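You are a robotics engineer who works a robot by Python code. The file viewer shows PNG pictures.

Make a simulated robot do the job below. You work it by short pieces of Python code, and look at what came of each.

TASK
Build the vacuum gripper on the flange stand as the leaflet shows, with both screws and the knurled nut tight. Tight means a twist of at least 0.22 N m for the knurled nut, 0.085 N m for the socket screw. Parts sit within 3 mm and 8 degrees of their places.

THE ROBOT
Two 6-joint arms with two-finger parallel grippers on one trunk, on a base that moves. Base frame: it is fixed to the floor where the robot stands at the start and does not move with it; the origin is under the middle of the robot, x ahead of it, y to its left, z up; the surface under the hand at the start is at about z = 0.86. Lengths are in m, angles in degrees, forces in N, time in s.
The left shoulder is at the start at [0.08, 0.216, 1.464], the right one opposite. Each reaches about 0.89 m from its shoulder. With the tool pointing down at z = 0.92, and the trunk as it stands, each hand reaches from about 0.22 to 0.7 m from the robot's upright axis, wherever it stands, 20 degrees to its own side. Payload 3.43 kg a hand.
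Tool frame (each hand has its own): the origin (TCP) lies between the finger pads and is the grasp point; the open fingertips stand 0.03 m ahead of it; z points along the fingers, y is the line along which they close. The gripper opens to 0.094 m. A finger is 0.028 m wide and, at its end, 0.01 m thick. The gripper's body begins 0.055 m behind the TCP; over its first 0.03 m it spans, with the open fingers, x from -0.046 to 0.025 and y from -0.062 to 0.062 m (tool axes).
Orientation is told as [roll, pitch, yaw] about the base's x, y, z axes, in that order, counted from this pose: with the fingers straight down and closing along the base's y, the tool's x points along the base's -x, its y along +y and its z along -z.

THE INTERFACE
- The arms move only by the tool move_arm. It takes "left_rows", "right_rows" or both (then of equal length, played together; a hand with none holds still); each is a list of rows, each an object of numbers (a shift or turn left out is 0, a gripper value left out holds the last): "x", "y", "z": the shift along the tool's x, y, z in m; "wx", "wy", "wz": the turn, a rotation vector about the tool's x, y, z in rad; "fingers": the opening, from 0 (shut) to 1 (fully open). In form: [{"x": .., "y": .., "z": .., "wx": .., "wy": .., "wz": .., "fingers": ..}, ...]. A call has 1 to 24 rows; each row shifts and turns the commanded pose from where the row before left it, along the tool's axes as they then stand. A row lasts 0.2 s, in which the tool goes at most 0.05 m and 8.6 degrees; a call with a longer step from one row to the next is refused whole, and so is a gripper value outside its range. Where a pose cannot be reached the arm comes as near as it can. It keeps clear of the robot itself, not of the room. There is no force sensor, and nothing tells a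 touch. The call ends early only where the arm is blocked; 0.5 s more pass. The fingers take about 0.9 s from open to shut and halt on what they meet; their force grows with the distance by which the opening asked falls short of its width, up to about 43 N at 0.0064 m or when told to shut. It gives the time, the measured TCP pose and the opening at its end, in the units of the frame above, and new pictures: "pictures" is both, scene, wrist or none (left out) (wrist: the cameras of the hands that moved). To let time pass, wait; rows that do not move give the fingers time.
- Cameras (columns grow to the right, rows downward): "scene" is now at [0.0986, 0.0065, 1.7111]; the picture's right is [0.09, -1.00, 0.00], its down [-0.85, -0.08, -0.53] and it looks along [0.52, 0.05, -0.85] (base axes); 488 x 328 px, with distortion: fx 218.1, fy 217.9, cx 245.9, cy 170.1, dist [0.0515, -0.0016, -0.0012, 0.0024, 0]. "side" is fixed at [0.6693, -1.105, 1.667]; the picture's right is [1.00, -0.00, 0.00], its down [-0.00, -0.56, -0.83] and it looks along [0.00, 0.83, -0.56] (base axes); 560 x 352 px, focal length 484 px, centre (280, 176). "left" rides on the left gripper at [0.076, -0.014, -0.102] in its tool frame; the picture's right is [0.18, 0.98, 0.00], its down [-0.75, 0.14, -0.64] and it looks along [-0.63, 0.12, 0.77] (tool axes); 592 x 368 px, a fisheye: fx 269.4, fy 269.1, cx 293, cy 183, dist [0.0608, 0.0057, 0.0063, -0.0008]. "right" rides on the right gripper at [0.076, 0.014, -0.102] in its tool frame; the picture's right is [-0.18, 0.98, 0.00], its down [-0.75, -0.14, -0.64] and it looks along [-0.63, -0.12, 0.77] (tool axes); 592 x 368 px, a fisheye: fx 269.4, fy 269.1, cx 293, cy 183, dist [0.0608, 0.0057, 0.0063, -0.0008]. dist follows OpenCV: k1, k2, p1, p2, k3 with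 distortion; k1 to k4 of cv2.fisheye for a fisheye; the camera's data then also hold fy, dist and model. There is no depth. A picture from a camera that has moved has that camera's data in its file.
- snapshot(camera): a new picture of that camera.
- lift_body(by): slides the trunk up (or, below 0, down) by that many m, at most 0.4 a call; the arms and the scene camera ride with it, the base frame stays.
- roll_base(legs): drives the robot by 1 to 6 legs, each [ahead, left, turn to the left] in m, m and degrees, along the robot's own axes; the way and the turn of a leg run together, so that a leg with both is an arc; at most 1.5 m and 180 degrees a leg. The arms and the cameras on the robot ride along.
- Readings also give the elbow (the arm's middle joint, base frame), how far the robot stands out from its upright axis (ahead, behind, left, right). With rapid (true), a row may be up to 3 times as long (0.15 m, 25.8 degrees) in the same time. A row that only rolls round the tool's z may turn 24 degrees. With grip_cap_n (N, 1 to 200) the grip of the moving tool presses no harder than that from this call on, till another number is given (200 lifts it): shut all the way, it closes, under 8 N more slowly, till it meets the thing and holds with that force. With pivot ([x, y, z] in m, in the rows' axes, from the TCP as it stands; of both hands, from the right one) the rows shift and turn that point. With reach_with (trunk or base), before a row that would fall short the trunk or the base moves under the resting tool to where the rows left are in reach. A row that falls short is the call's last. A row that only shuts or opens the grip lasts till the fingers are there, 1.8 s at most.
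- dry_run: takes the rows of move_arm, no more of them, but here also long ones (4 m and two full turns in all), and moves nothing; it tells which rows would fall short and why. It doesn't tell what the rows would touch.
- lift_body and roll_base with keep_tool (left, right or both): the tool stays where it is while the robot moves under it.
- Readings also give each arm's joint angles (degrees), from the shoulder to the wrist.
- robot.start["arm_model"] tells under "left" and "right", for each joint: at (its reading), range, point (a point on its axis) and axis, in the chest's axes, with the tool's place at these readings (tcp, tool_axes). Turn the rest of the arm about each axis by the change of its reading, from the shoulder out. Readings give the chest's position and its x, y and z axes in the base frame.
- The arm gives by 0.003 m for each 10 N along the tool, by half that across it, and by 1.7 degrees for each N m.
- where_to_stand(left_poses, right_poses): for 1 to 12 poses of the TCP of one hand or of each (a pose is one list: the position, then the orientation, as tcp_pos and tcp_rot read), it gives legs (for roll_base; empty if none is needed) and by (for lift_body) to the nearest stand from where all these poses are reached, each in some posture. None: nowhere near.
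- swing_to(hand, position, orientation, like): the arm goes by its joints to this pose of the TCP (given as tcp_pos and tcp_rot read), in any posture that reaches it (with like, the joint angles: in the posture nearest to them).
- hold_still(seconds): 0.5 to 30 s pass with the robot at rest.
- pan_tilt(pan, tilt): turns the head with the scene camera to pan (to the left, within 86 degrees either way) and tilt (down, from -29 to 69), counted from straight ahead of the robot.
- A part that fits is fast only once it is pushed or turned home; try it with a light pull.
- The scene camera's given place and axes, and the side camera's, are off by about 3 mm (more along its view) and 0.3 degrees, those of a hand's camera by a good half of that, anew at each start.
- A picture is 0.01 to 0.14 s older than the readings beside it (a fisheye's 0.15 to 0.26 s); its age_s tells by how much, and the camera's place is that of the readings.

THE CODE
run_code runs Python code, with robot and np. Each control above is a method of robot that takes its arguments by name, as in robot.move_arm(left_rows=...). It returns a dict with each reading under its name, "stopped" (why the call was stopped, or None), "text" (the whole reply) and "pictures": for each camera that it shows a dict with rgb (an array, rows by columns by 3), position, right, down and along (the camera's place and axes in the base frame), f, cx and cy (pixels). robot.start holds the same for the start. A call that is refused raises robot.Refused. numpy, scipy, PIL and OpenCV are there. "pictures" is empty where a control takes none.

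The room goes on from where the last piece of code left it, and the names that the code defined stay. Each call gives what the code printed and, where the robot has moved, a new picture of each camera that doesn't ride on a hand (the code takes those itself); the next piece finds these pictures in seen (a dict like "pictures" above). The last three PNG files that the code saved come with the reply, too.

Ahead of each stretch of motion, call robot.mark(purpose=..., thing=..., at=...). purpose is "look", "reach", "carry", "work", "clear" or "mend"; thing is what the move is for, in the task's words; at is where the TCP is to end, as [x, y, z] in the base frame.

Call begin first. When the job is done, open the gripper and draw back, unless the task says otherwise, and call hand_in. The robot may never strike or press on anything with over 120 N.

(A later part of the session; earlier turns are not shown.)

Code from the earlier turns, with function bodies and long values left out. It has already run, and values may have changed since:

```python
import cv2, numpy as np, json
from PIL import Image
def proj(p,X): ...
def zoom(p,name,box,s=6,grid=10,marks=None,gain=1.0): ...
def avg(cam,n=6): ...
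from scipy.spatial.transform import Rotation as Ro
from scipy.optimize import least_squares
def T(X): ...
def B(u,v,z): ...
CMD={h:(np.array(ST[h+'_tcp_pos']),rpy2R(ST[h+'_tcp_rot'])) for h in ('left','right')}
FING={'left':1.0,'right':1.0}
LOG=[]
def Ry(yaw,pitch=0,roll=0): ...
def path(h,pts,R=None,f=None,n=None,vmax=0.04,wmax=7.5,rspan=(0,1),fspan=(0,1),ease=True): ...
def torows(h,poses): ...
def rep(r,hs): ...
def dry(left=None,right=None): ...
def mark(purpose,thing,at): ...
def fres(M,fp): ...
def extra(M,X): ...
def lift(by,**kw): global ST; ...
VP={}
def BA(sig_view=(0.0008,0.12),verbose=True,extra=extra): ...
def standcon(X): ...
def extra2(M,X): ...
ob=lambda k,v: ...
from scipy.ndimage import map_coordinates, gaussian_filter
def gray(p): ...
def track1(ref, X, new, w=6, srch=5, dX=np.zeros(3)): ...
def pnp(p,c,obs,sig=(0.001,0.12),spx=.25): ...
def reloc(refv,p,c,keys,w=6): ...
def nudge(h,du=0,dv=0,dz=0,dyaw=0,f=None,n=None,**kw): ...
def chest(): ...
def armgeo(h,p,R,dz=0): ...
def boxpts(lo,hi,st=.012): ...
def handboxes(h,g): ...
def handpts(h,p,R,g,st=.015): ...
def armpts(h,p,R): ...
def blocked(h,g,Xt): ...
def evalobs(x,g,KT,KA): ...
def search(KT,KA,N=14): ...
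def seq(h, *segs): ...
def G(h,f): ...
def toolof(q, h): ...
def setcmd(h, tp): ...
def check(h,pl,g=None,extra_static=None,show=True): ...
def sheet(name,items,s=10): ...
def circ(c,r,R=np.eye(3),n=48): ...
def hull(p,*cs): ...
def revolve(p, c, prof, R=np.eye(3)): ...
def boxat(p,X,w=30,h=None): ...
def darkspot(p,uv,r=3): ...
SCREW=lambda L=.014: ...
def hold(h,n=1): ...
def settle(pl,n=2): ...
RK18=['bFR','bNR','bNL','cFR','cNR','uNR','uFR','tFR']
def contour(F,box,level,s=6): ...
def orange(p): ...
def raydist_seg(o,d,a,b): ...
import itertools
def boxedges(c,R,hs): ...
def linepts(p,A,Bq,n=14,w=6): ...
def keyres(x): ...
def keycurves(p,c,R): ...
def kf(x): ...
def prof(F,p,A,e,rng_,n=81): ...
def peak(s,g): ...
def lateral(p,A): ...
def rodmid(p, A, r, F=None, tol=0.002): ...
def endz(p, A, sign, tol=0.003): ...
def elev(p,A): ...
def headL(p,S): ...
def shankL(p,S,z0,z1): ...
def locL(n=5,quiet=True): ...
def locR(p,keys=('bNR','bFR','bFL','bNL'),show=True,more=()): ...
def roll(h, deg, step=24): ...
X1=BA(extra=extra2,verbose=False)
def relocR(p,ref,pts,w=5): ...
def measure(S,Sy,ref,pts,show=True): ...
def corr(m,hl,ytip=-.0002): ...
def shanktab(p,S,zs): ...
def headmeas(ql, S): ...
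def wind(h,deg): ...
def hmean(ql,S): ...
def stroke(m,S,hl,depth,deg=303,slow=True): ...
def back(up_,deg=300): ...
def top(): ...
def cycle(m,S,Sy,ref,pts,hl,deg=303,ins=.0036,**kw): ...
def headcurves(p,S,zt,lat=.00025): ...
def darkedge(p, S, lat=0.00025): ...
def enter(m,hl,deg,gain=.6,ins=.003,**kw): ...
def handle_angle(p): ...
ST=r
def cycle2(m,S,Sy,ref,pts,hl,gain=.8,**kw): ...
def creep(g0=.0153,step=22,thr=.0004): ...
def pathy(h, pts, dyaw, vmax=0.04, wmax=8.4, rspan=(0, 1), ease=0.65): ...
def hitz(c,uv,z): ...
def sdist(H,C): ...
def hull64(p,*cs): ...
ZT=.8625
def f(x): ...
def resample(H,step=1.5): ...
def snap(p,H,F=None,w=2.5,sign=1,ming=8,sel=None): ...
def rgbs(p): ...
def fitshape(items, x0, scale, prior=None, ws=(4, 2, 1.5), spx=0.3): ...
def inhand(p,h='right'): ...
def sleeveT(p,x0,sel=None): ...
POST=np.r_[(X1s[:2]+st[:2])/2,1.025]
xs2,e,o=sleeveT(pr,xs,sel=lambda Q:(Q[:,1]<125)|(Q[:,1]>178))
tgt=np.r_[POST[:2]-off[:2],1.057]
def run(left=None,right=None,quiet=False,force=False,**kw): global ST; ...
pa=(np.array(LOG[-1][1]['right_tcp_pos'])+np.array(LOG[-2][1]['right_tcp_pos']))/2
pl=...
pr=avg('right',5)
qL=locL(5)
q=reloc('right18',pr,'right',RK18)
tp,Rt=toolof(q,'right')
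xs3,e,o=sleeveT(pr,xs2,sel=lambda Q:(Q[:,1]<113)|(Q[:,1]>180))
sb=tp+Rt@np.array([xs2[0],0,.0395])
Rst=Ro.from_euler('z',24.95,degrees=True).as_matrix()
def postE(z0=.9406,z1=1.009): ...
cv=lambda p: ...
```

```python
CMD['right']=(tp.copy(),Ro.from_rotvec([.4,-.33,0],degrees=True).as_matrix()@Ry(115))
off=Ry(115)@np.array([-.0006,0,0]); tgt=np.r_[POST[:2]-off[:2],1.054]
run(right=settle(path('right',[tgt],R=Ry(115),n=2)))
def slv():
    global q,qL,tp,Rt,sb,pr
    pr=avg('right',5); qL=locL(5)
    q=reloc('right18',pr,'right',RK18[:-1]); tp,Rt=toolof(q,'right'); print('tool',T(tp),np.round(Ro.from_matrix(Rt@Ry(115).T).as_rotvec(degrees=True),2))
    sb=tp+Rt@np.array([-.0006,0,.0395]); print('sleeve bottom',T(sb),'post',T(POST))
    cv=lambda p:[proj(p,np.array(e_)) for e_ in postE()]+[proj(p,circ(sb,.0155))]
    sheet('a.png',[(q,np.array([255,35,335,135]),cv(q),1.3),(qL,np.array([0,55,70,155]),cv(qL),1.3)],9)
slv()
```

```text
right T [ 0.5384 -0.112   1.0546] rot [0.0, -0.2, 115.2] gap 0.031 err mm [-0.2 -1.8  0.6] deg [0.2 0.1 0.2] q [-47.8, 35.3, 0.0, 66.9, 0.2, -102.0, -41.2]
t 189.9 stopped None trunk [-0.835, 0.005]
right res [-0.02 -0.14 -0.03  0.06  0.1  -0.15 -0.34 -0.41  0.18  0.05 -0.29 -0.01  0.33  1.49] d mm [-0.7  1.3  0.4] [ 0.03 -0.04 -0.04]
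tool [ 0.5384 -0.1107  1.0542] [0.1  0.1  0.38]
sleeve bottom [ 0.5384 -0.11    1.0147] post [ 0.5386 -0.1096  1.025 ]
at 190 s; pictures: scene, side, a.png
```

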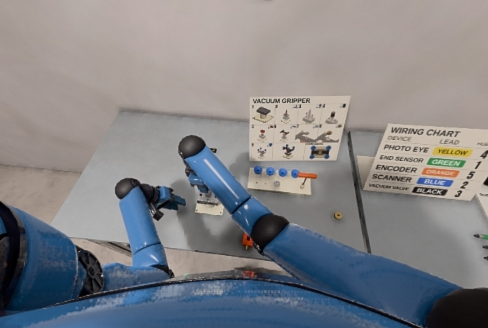

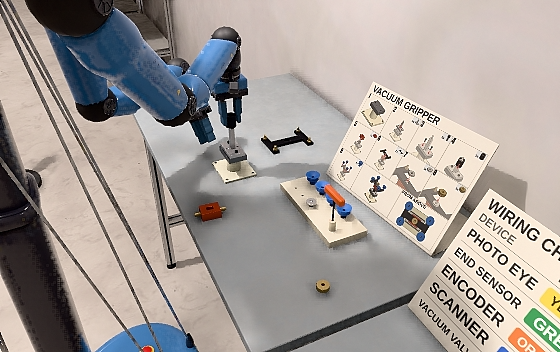

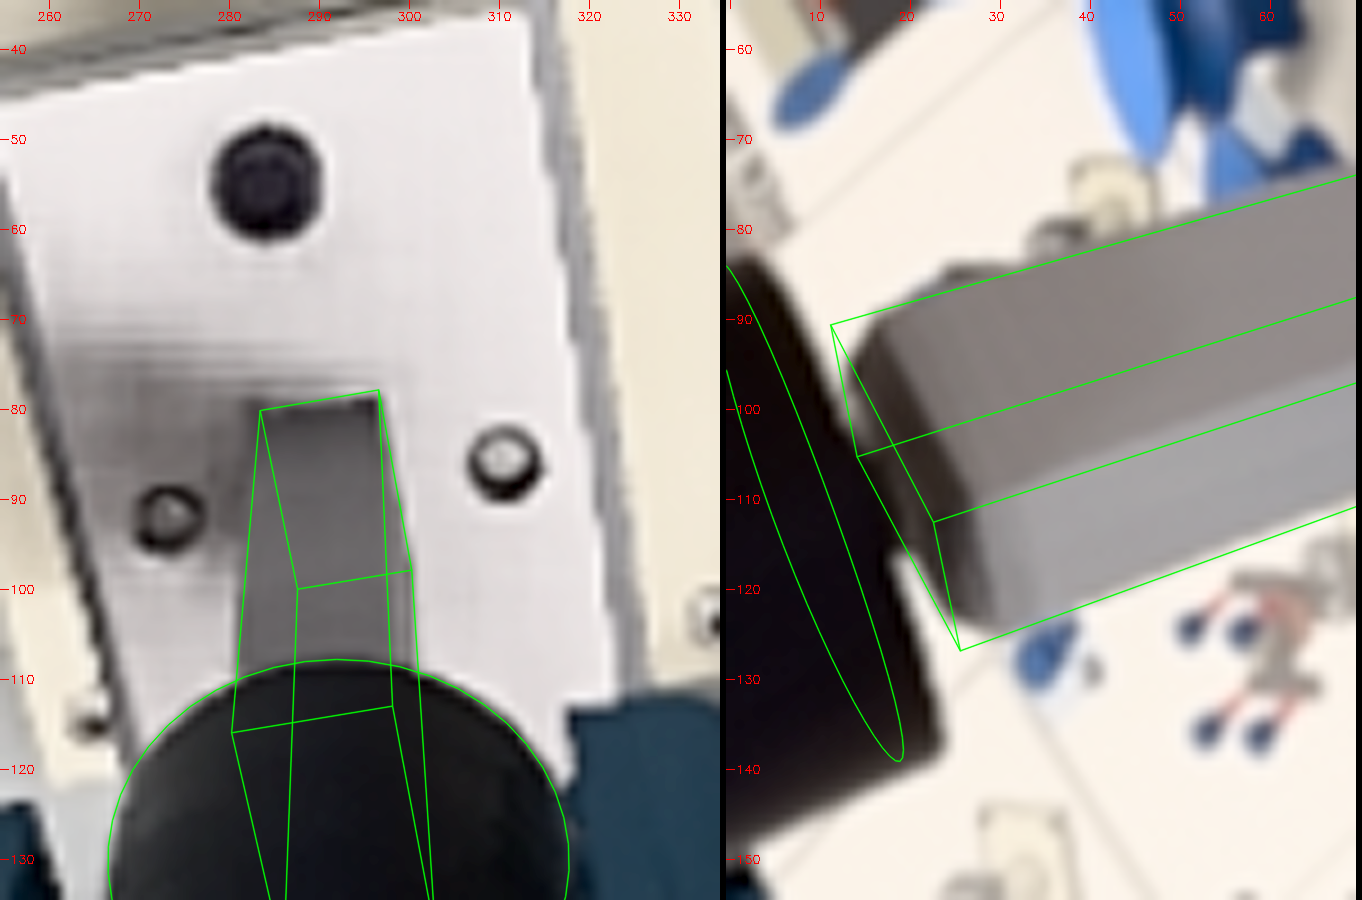

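```python
run(right=settle(nudge('right',du=.0002,dv=.0003,dz=-.012,n=4),1))
slv()
```

```text
right T [ 0.5378 -0.1118  1.0422] rot [0.0, -0.2, 115.2] gap 0.031 err mm [-0.9 -1.9  0.2] deg [0.2 0.1 0.2] q [-47.8, 35.2, 0.0, 64.7, 0.2, -99.8, -41.2]
t 191.1 stopped None trunk [-0.835, 0.005]
lost bNL 0.64
right res [-0.08  0.03 -0.11  0.   -0.33 -0.42  0.17 -0.08 -0.16 -0.12  0.75  1.02] d mm [ 0.   0.6 -0.3] [ 0.06 -0.03 -0.07]
tool [ 0.5389 -0.1105  1.0426] [0.02 0.09 0.22]
sleeve bottom [ 0.5389 -0.1099  1.0031] post [ 0.5386 -0.1096  1.025 ]
at 191 s; pictures: scene, side, a.png
```

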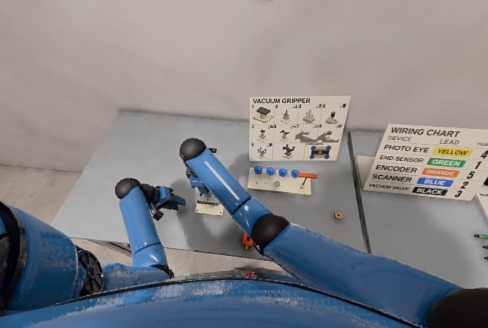

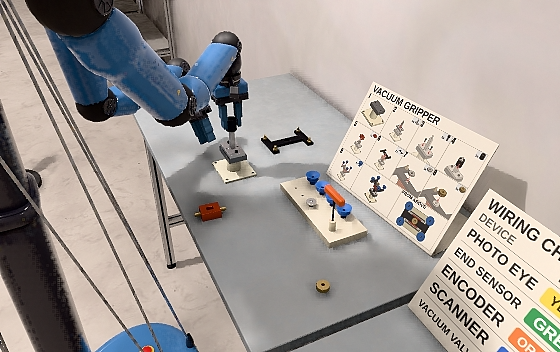

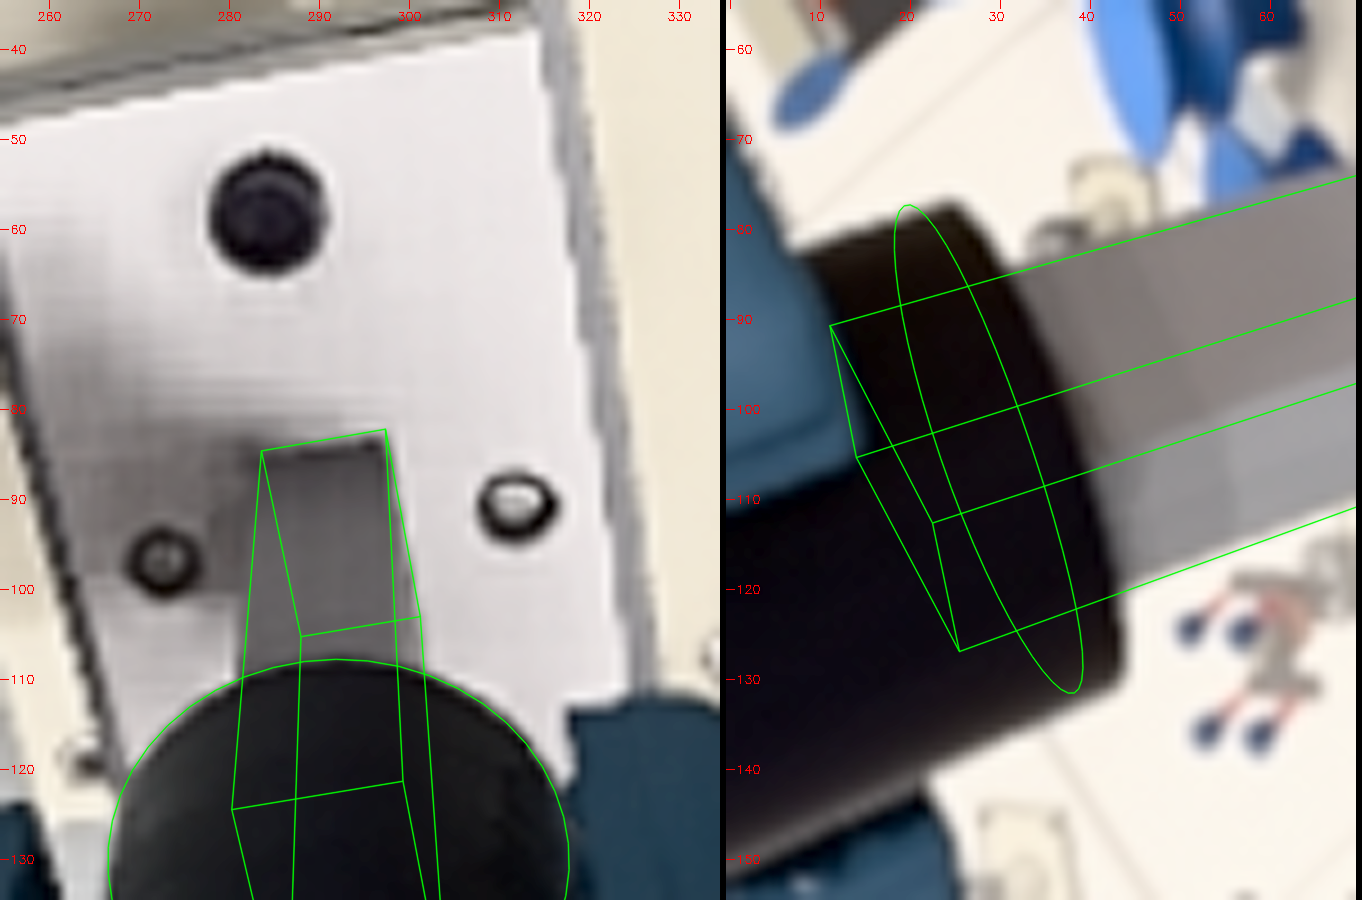

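```python
pl=settle(nudge('right',dz=.9800-1.0426,n=6),1); check('right',pl,show=False)
run(right=pl)
pr=avg('right',5); qL=locL(5)
Image.fromarray(cv2.resize(pr['rgb'],None,fx=2,fy=2,interpolation=cv2.INTER_CUBIC)).save('b.png')
sheet('a.png',[(qL,np.array([0,20,180,160]),[proj(qL,circ(np.r_[POST[:2],.9406],.0155))],1.3)],6)
xs3,e,o=sleeveT(pr,xs2,sel=lambda Q:(Q[:,1]<113)|(Q[:,1]>180)); print(np.round(xs3,4),e)
```

```text
rows 7 min other hand 0.048 static 0.002; j6 max 99 D max 0.642
right T [ 0.5375 -0.1114  0.9828] rot [-0.1, -0.2, 115.2] gap 0.031 err mm [-1.3 -1.5  3.4] deg [ 0.2 -0.   0.2] q [-47.9, 35.8, 0.0, 53.0, 0.1, -88.5, -41.2]
t 192.7 stopped None trunk [-0.835, 0.005]
[ 0.0064  0.0014 -0.0105 -0.0181  0.0106  0.0499] [(32, 0.53)]
at 193 s; pictures: scene, side, b.png, a.png
```

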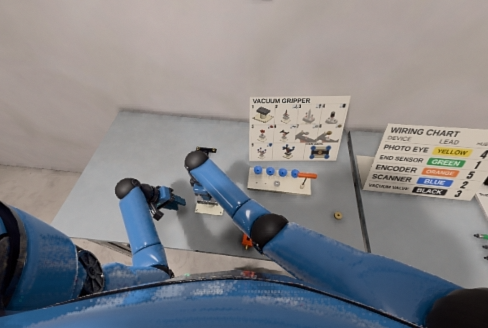

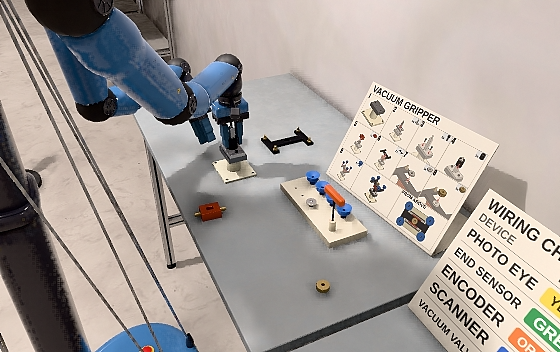

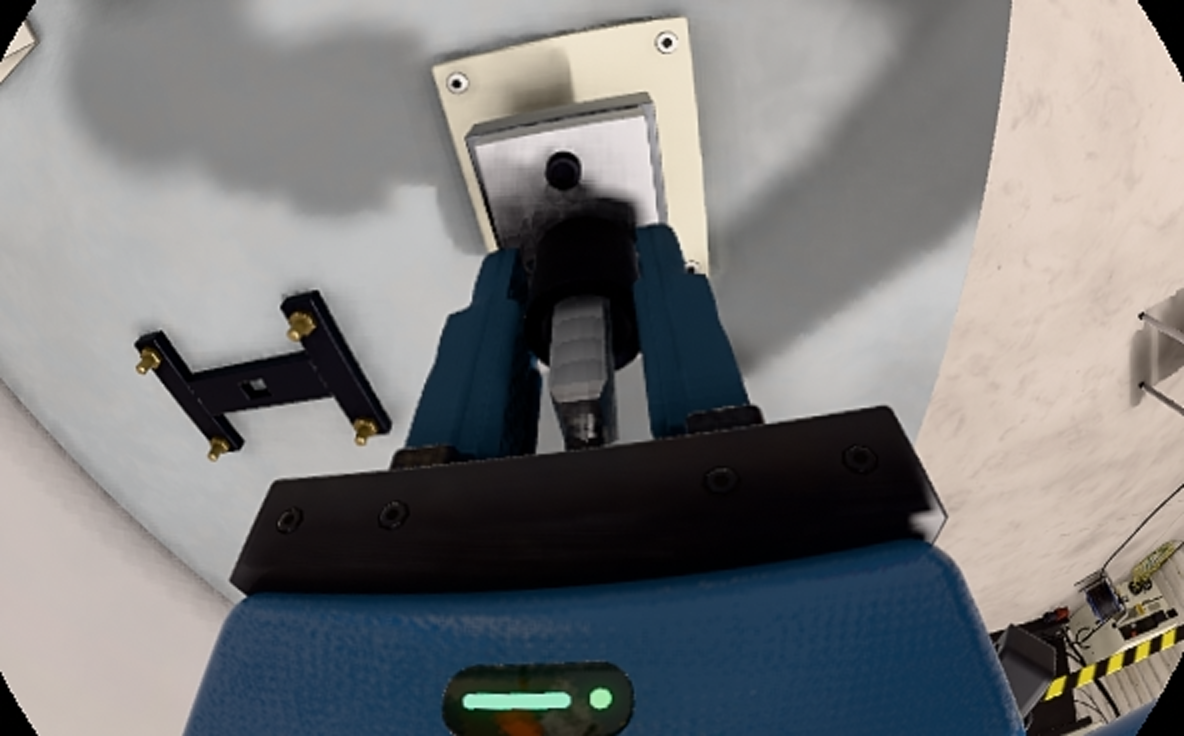

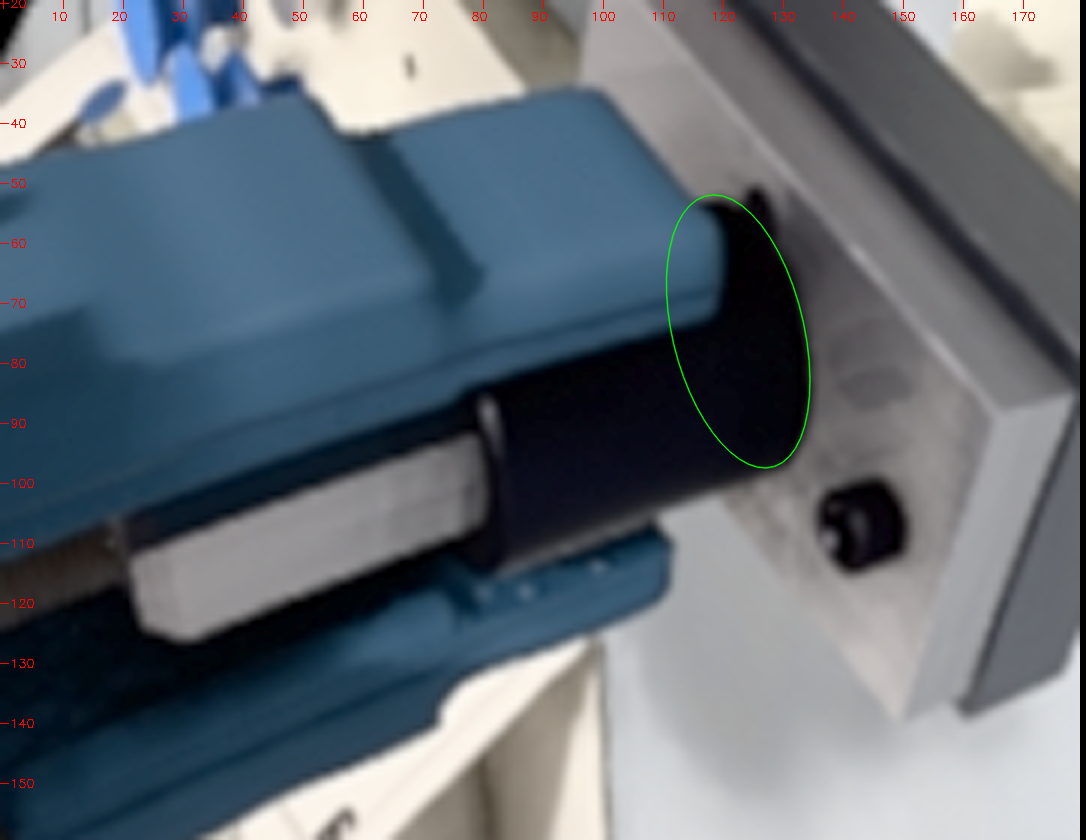

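```python
import os
print([f for f in os.listdir('.') if f.endswith('png')])
ims=[]
for k in VP:
    a=cv2.resize(VP[k]['rgb'],(296,184)).copy(); cv2.putText(a,k,(5,15),0,.5,(255,0,0),1); ims.append(a)
while len(ims)%5: ims.append(ims[0]*0)
Image.fromarray(np.vstack([np.hstack(ims[i:i+5]) for i in range(0,len(ims),5)])).save('a.png')
zoom(VP['right40'],'b.png',(340,60,440,130),10)
print({k:np.round(T(v),4).tolist() for k,v in X1.items() if k[0] in 'rH'})
```

```text
['leaf2.png', 'leaf.png', 'a.png', 'c.png', 'scene.png', 'left.png', 'side.png', 'b.png', 'right.png']
{'HNR': [0.6964, -0.0698, 0.8839], 'HNL': [0.6964, 0.0097, 0.884], 'HFR': [0.8204, -0.0704, 0.8832], 'HFL': [0.8203, 0.0092, 0.8831], 'Hc': [0.7585, -0.0299, 0.8704], 'rNR': [0.3737, -0.3037, 0.8869], 'rNL': [0.3789, -0.2661, 0.8834], 'rFL': [0.43, -0.2706, 0.8839], 'rFR': [0.4254, -0.3093, 0.8857]}
at 193 s; pictures: a.png, b.png
```

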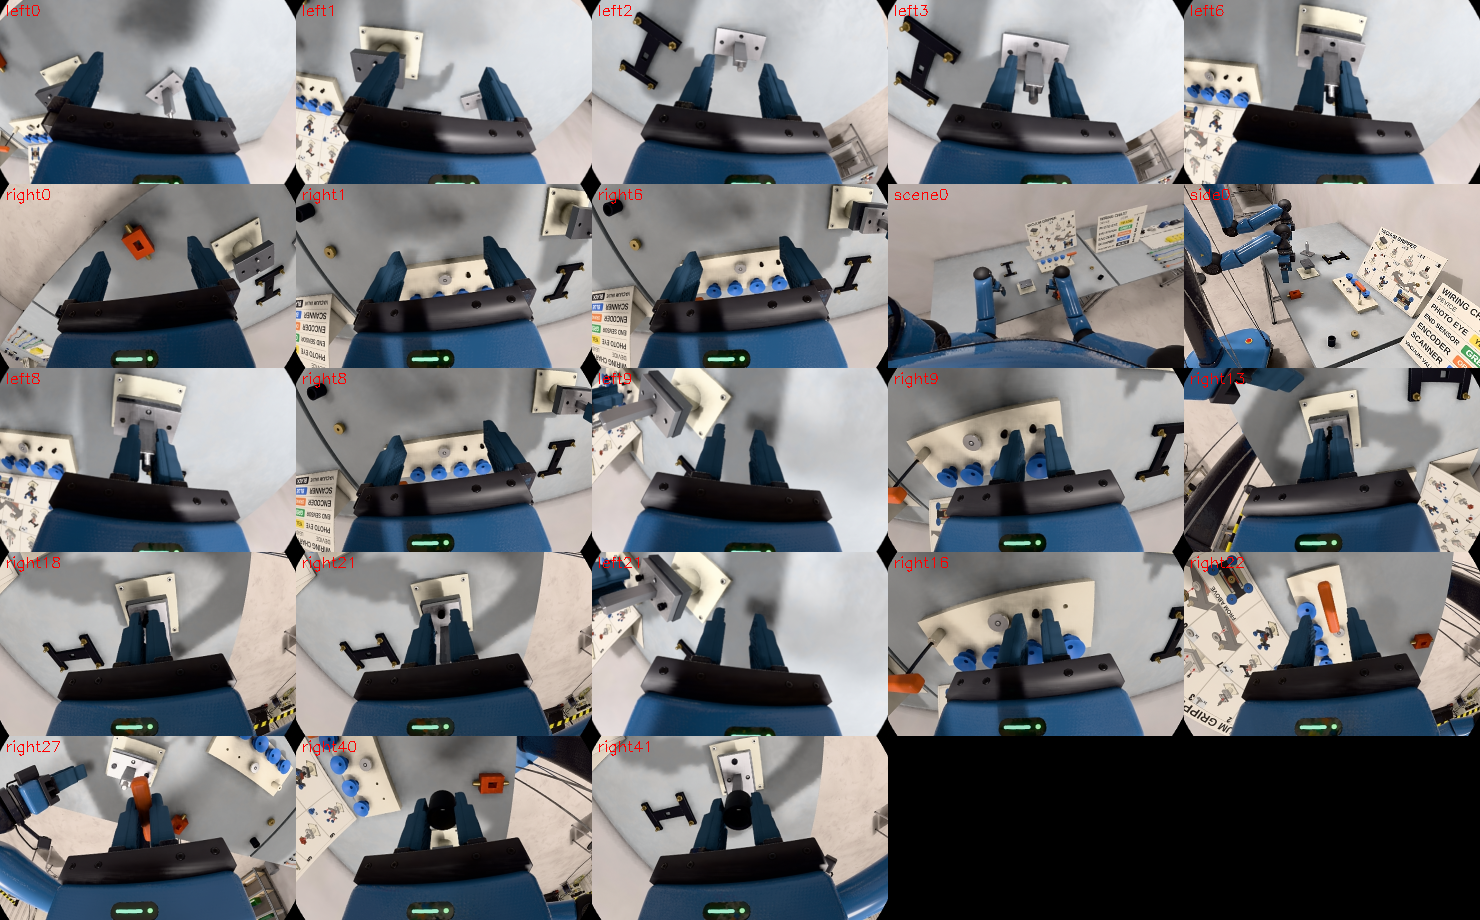

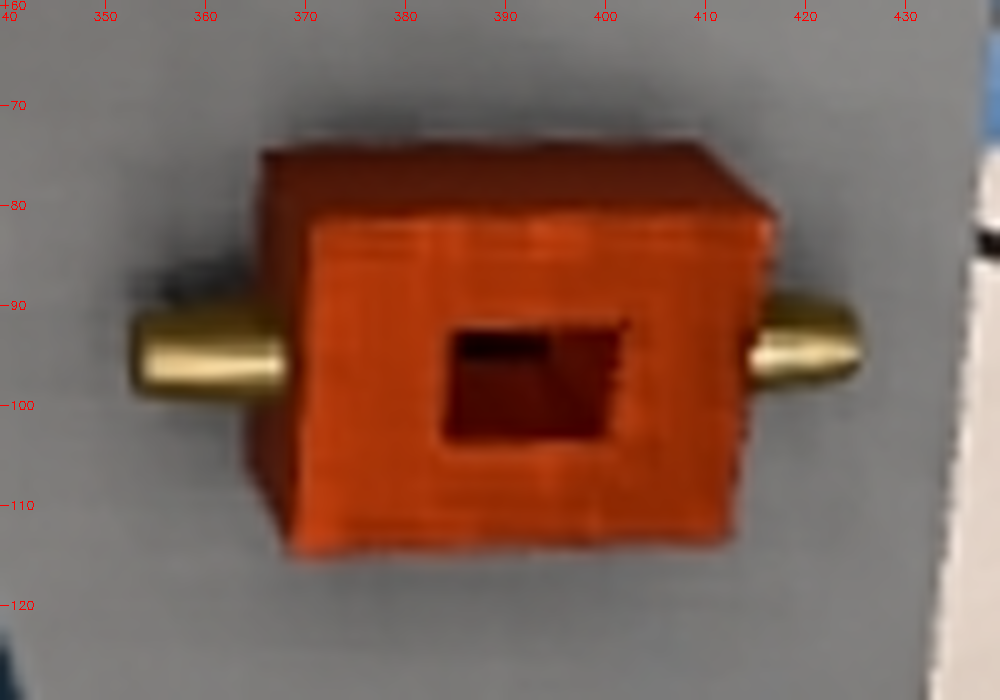

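View leaf2.png

```text
The path leaf2.png is not an absolute path, it should start with `/`. Maybe you meant /leaf2.png?
```

```python
print(os.getcwd())
Image.open('leaf2.png').save('a.png'); Image.open('leaf.png').save('b.png')
```

```text
/workdir/runs/start0
at 193 s; pictures: a.png, b.png
```

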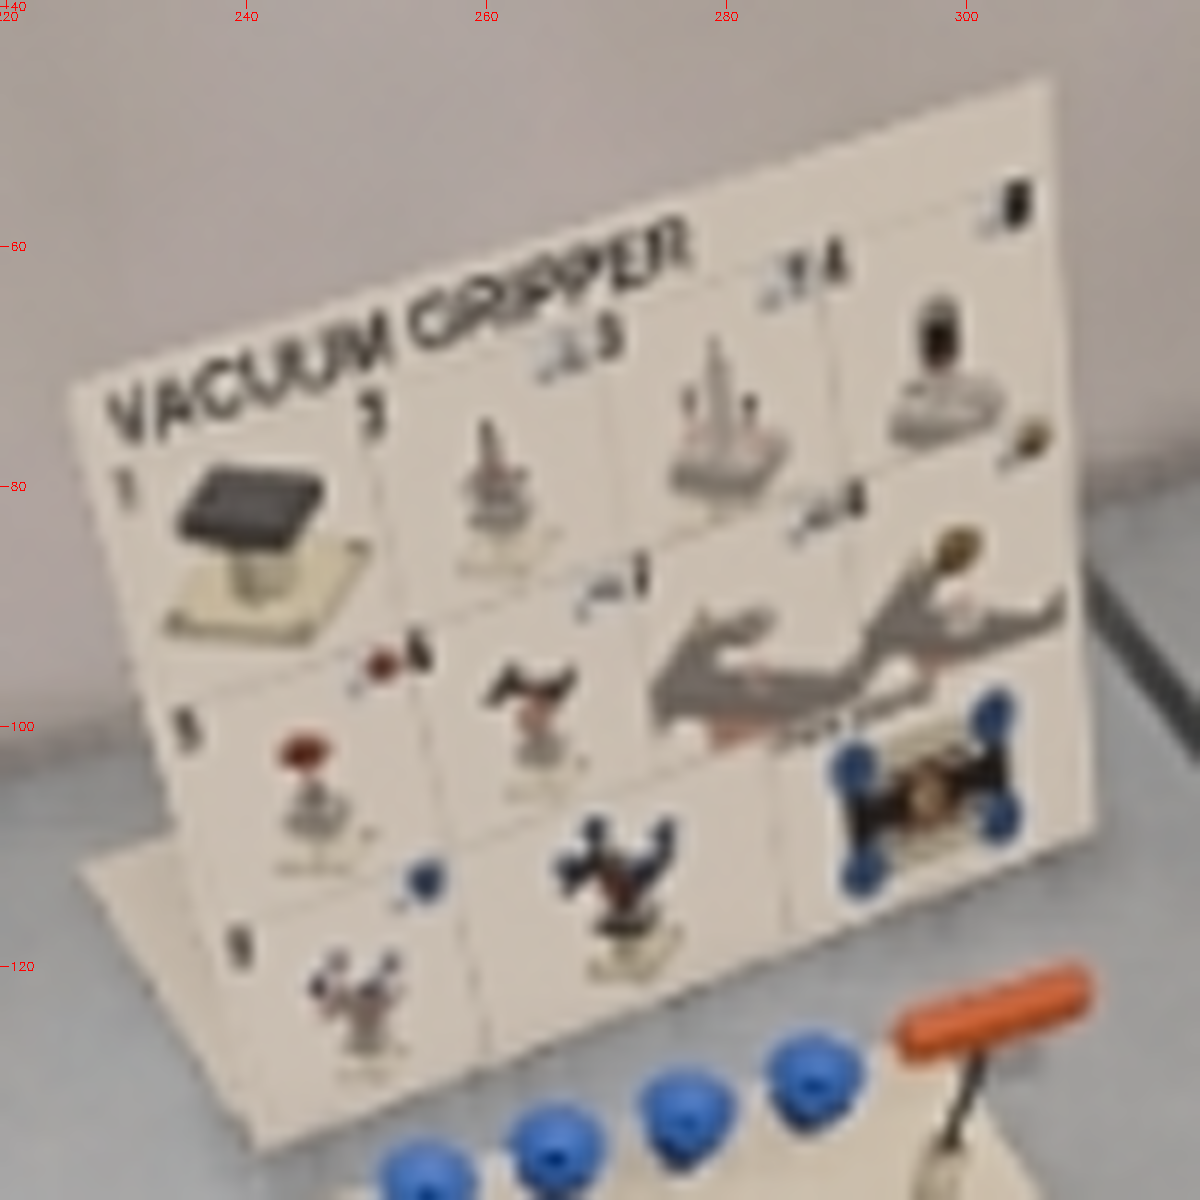

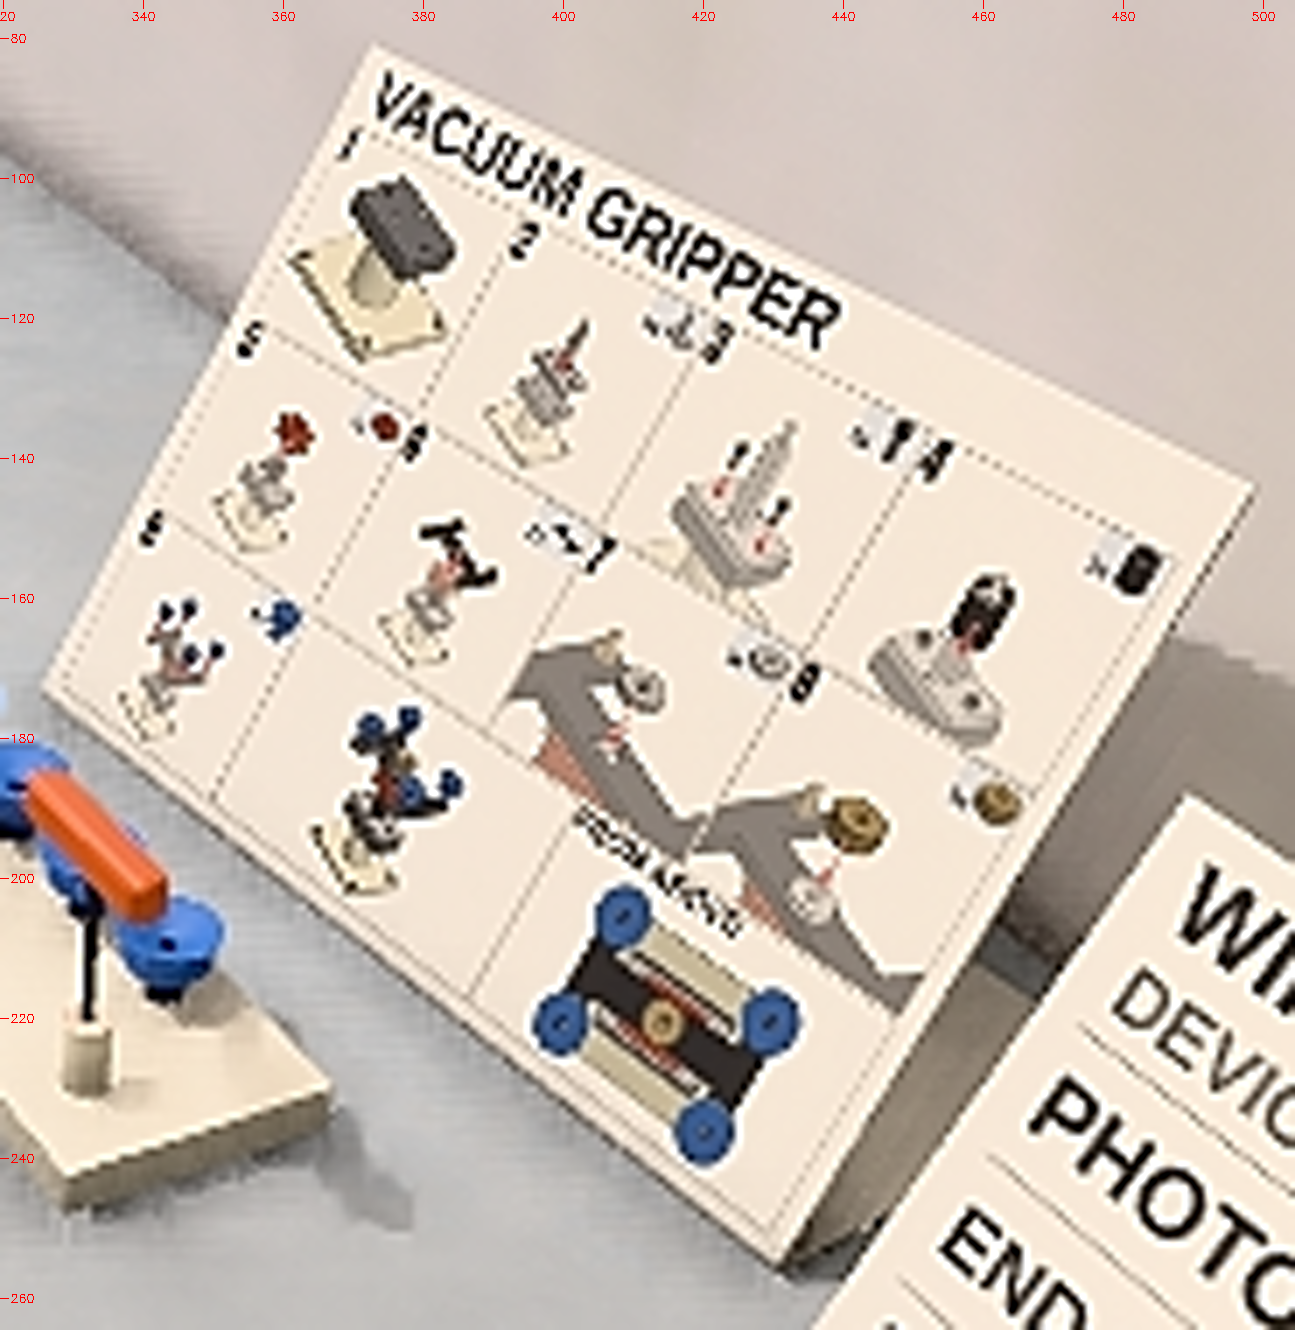

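```python
def redness(p):
    a=p['rgb'].astype(float); return 200*(a[...,0]-a[...,1])/(a[...,0]+a[...,1]+20)
def boxpts(c,R,hs): return np.array([c+R@(np.array(s)*hs) for s in itertools.product((-1,1),repeat=3)])
Rz=lambda d:Ro.from_euler('z',d,degrees=True).as_matrix()
def blockfn(p): return lambda x:hull64(p,boxpts(np.r_[x[0],x[1],ZT+x[5]/2],Rz(x[2]),x[3:6]/2))
vs=[VP['right40'],VP['right0'],VP['right22']]
c0=B(.402,-.2875,0)
xb,e=fitshape([(p,blockfn(p),dict(F=redness(p),sign=-1,ming=6)) for p in vs],[c0[0],c0[1],19,.051,.038,.024],[1e-3,1e-3,1,1e-3,1e-3,1e-3])
print(T(np.r_[xb[:2],0]),np.round(xb[2:],4),e)
sheet('a.png',[(p,boxat(p,np.r_[xb[:2],.875],40),[proj(p,np.array(e_)) for e_ in boxedges(np.r_[xb[:2],ZT+xb[5]/2],Rz(xb[2]),xb[3:6]/2)],1.2) for p in vs],6)
BL=np.r_[xb[:2],.8965]
pl=seq('right',G('right',.65),lambda:path('right',[CMD['right'][0]+B(0,-.03,.012),B(.50,-.21,.995),np.r_[BL[:2]+B(.01,.008,0)[:2],.95],np.r_[BL[:2],.92],BL],R=Ry(xb[2]),rspan=(.2,.85)),hold('right',2))
check('right',pl)
```

```text
[ 0.4021 -0.2883  0.    ] [19.4802  0.053   0.0403  0.0202] [(105, 0.53), (121, 0.47), (75, 0.51)]
[[  0.539  -0.11    0.979 115.      0.108   0.026  88.612   0.642]
 [  0.539  -0.114   0.982 115.      0.113   0.026  89.586   0.638]
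 [  0.54   -0.12    0.985 115.      0.119   0.026  90.835   0.633]
 [  0.541  -0.128   0.988 115.      0.126   0.028  92.266   0.627]
 [  0.54   -0.136   0.991 115.      0.133   0.03   93.742   0.62 ]
 [  0.537  -0.144   0.992 115.      0.14    0.035  95.127   0.612]
 [  0.532  -0.154   0.993 115.      0.147   0.043  96.56    0.603]
 [  0.526  -0.165   0.994 113.5     0.157   0.051  98.019   0.592]
 [  0.52   -0.176   0.994 107.      0.174   0.061  99.441   0.581]
 [  0.513  -0.189   0.995 100.174   0.185   0.07  100.765   0.569]
 [  0.506  -0.201   0.995  93.087   0.19    0.079 101.942   0.557]
 [  0.498  -0.212   0.995  85.805   0.195   0.088 102.929   0.546]
 [  0.49   -0.223   0.994  78.392   0.198   0.098 103.645   0.535]
 [  0.479  -0.234   0.991  70.914   0.2     0.108 104.025   0.525]
 [  0.466  -0.244   0.986  63.436   0.199   0.119 104.05    0.515]
 [  0.454  -0.253   0.981  56.023   0.198   0.13  103.725   0.506]
 [  0.442  -0.261   0.974  48.74    0.197   0.134 103.088   0.499]
 [  0.43   -0.268   0.967  41.654   0.195   0.137 102.201   0.494]
 [  0.421  -0.274   0.96   34.828   0.193   0.14  101.142   0.491]
 [  0.414  -0.279   0.953  28.328   0.192   0.142  99.993   0.49 ]
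 [  0.409  -0.283   0.945  22.219   0.192   0.144  98.671   0.491]
 [  0.405  -0.286   0.934  19.48    0.192   0.145  96.86    0.495]
 [  0.402  -0.288   0.924  19.48    0.193   0.144  95.017   0.5  ]
 [  0.402  -0.288   0.915  19.48    0.193   0.143  93.445   0.507]
 [  0.402  -0.288   0.908  19.48    0.193   0.141  92.074   0.513]
 [  0.402  -0.288   0.901  19.48    0.194   0.14   90.929   0.517]
 [  0.402  -0.288   0.897  19.48    0.194   0.14   90.052   0.521]
 [  0.402  -0.288   0.897  19.48    0.194   0.14   90.052   0.521]
 [  0.402  -0.288   0.897  19.48    0.194   0.14   90.052   0.521]]
at 193 s; pictures: a.png
```

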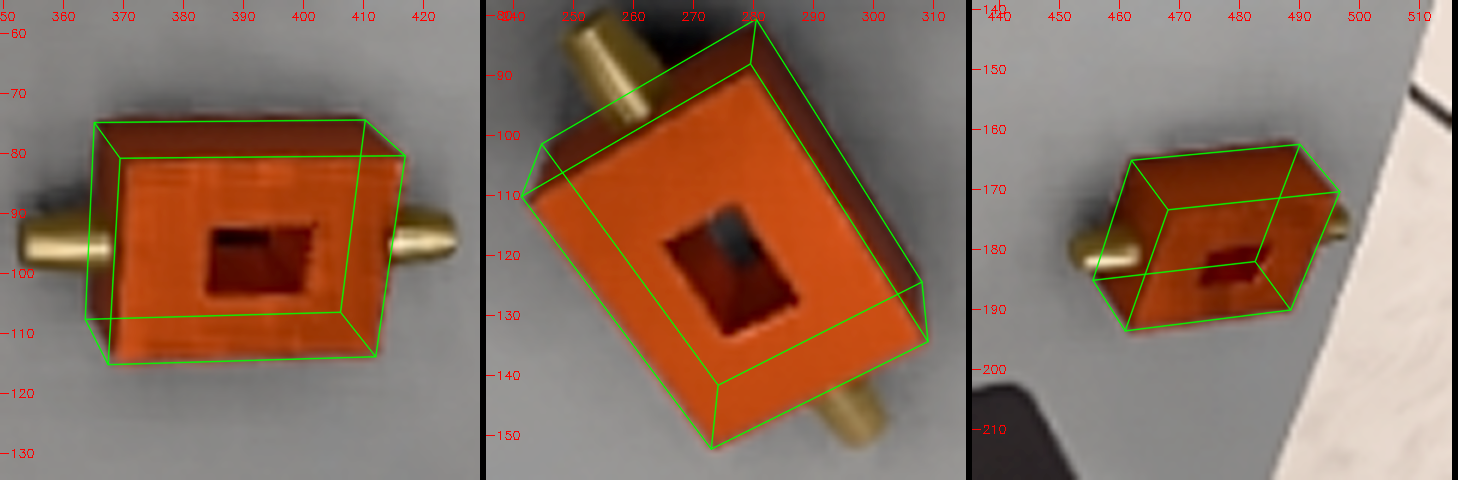

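```python
mark('clear','spacer sleeve',pl[5][0])
run(right=pl[:1],quiet=True)
mark('reach','red block',BL)
pl2=seq('right',lambda:path('right',[CMD['right'][0]+B(0,-.03,.012),B(.50,-.21,.995),np.r_[BL[:2]+B(.01,.008,0)[:2],.95],np.r_[BL[:2],.92],BL],R=Ry(xb[2]),rspan=(.2,.85),wmax=8.4),hold('right',1)); print(len(pl2))
run(right=pl2)
pr=avg('right',5); qL=locL(5)
Image.fromarray(cv2.resize(pr['rgb'],None,fx=2,fy=2,interpolation=cv2.INTER_CUBIC)).save('b.png')
sheet('a.png',[(qL,np.array([0,20,180,160]),[proj(qL,circ(np.r_[POST[:2],z],.0155)) for z in (.9406,.9756)],1.3)],6)
```

```text
25
right T [ 0.4015 -0.2887  0.8959] rot [-0.1, 0.1, 19.7] gap 0.0612 err mm [-0.6 -0.4 -0.6] deg [-0.1  0.1  0.2] q [-45.2, -3.1, 0.0, 92.8, 0.1, -89.7, 51.6]
t 199.0 stopped None trunk [-0.835, 0.005]
at 199 s; pictures: scene, side, b.png, a.png
```

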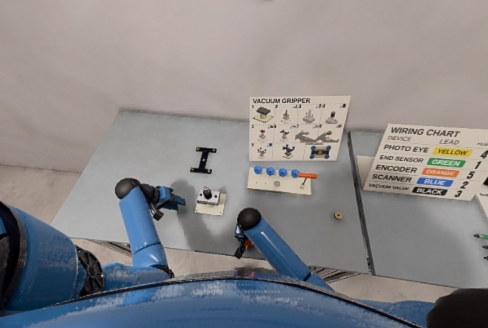

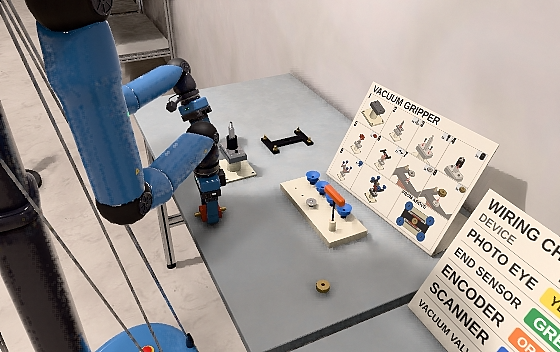

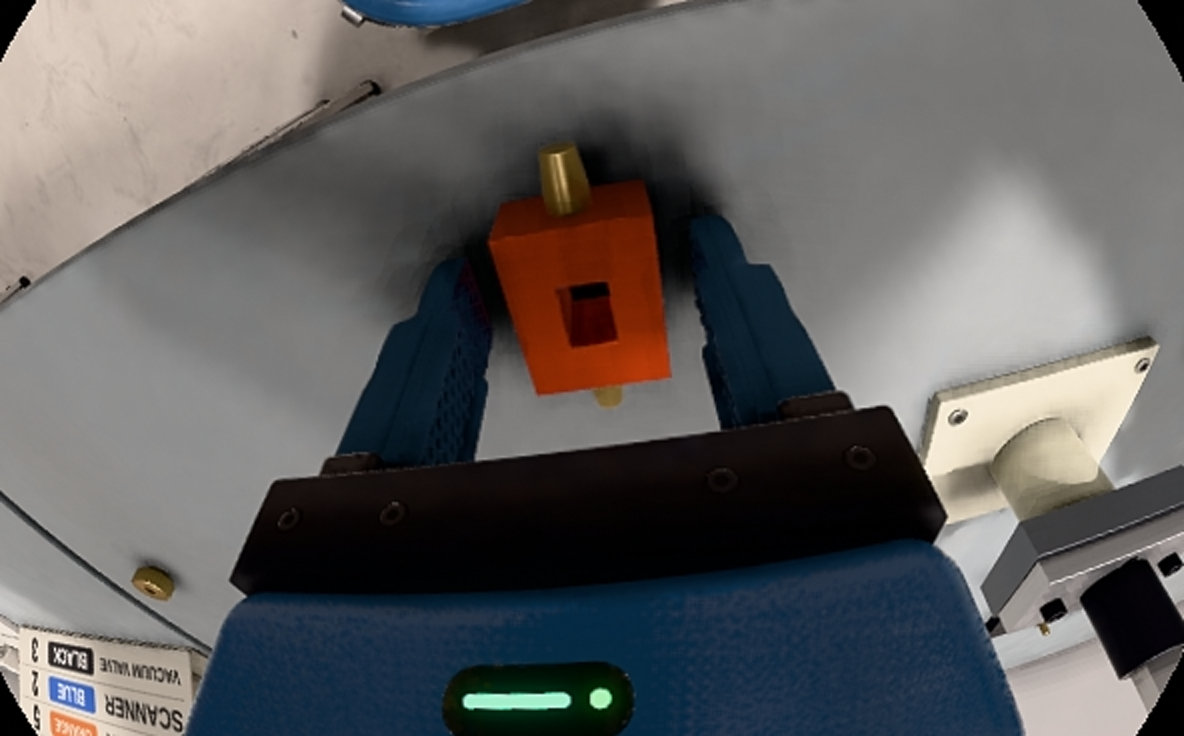

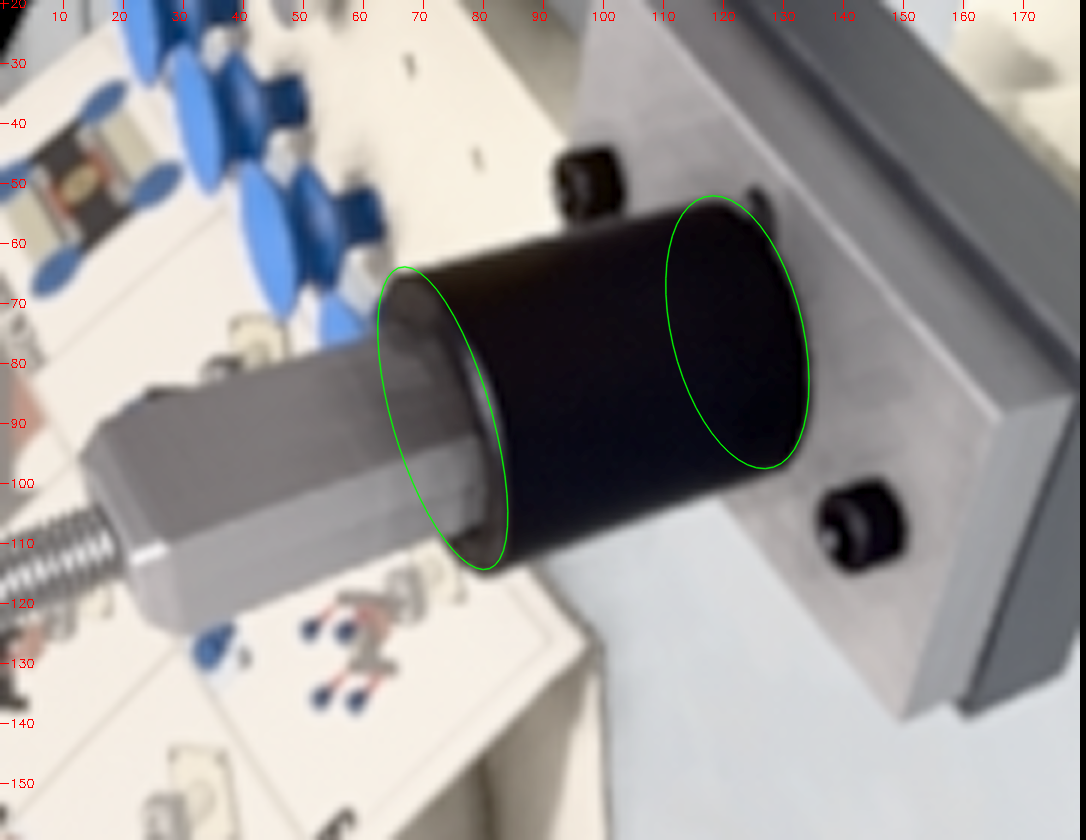

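```python
def segpts(a,b,n=14,m=.12): return a+(b-a)*np.linspace(m,1-m,n)[:,None]
def fitedges(items,x0,scale,prior=None,ws=(3,2,1.2),spx=.3,ming=4,n=14):
    # items: (picture, x -> list of 3D segments)
    x=np.array(x0,float)
    for w_ in ws:
        E=[]
        for k,(p,fn) in enumerate(items):
            ch=[p['rgb'][...,i].astype(float) for i in range(3)]
            for j,(a,b) in enumerate(fn(x)):
                P_=segpts(a,b,n); Q=proj(p,P_); t=proj(p,P_+(b-a)*1e-3)-Q; t/=np.linalg.norm(t,axis=1)[:,None]; nn=np.c_[-t[:,1],t[:,0]]
                s=np.linspace(-w_,w_,int(w_*10)+1); uv=Q[:,None]+s[None,:,None]*nn[:,None]
                g=np.sqrt(sum(np.gradient(map_coordinates(c,[uv[...,1],uv[...,0]],order=3,mode='nearest'),s,axis=1)**2 for c in ch)/3)
                ok=[i for i in range(n) if 0<g[i].argmax()<len(s)-1 and g[i].max()>ming and 1<Q[i,0]<p['rgb'].shape[1]-2 and 1<Q[i,1]<p['rgb'].shape[0]-2]
                if ok: E.append((k,j,np.array(ok),np.array([Q[i]+peak(s,g[i])[0]*nn[i] for i in ok]),nn[ok]))
        def f(x):
            S=[fn(x) for p,fn in items]
            return np.concatenate([np.sum((proj(items[k][0],segpts(*S[k][j],n)[ok])-e)*nn,1)/spx for k,j,ok,e,nn in E]+([prior(x)] if prior else []))
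        s_=least_squares(f,x,x_scale=scale,loss='soft_l1'); x=s_.x
    r=s_.fun*spx; out=[]; i=0
    for k,j,ok,e,nn in E: out.append((k,j,len(ok),round(float(np.median(r[i:i+len(ok)])),2))); i+=len(ok)
    return x,out
def rect(c,R,a,b):
    P_=[c+R@np.array([sx*a/2,sy*b/2,0]) for sx,sy in ((1,1),(1,-1),(-1,-1),(-1,1))]; return [(P_[i],P_[(i+1)%4]) for i in range(4)]
def drawsegs(p,S): return [proj(p,a+(b-a)*np.linspace(0,1,8)[:,None]) for a,b in S]
def blkT(x):
    # x: top centre (3), yaw, pitch, L, W, H, hole l, hole w
    R=Ro.from_euler('zy',[x[3],x[4]],degrees=True).as_matrix(); c=x[:3]
    bot=rect(c+R[:,2]*x[7],R,x[5],x[6])[0]
    return rect(c,R,x[5],x[6])+rect(c,R,x[8],x[9])+[(bot[0],bot[0]+(bot[1]-bot[0])*.35),(bot[1],bot[1]+(bot[0]-bot[1])*.3)]
c=inhand(pr)
xk,e=fitedges([(c,blkT)],[0,0,.011,0,0,.052,.039,.023,.0195,.012],[1e-3]*3+[1,1]+[1e-3]*5,prior=lambda x:np.r_[x[4]/.1,(x[2]+x[7]-(.8962-ZT))/.0002],ws=(5,3,2,1.2))
print(np.round(xk,4),e)
sheet('a.png',[(c,np.array([230,60,350,210]),drawsegs(c,blkT(xk)),1.4)],7)
```

```text
[0.0002 0.0009 0.0102 0.5537 0.0411 0.0505 0.0391 0.0235 0.019  0.0128] [(0, 0, 14, -0.15), (0, 1, 14, 0.01), (0, 2, 14, 0.14), (0, 3, 14, -0.07), (0, 4, 14, 0.14), (0, 5, 14, 0.0), (0, 6, 14, -0.12), (0, 7, 14, 0.1), (0, 8, 14, 0.03), (0, 9, 14, -0.0)]
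at 199 s; pictures: a.png
```

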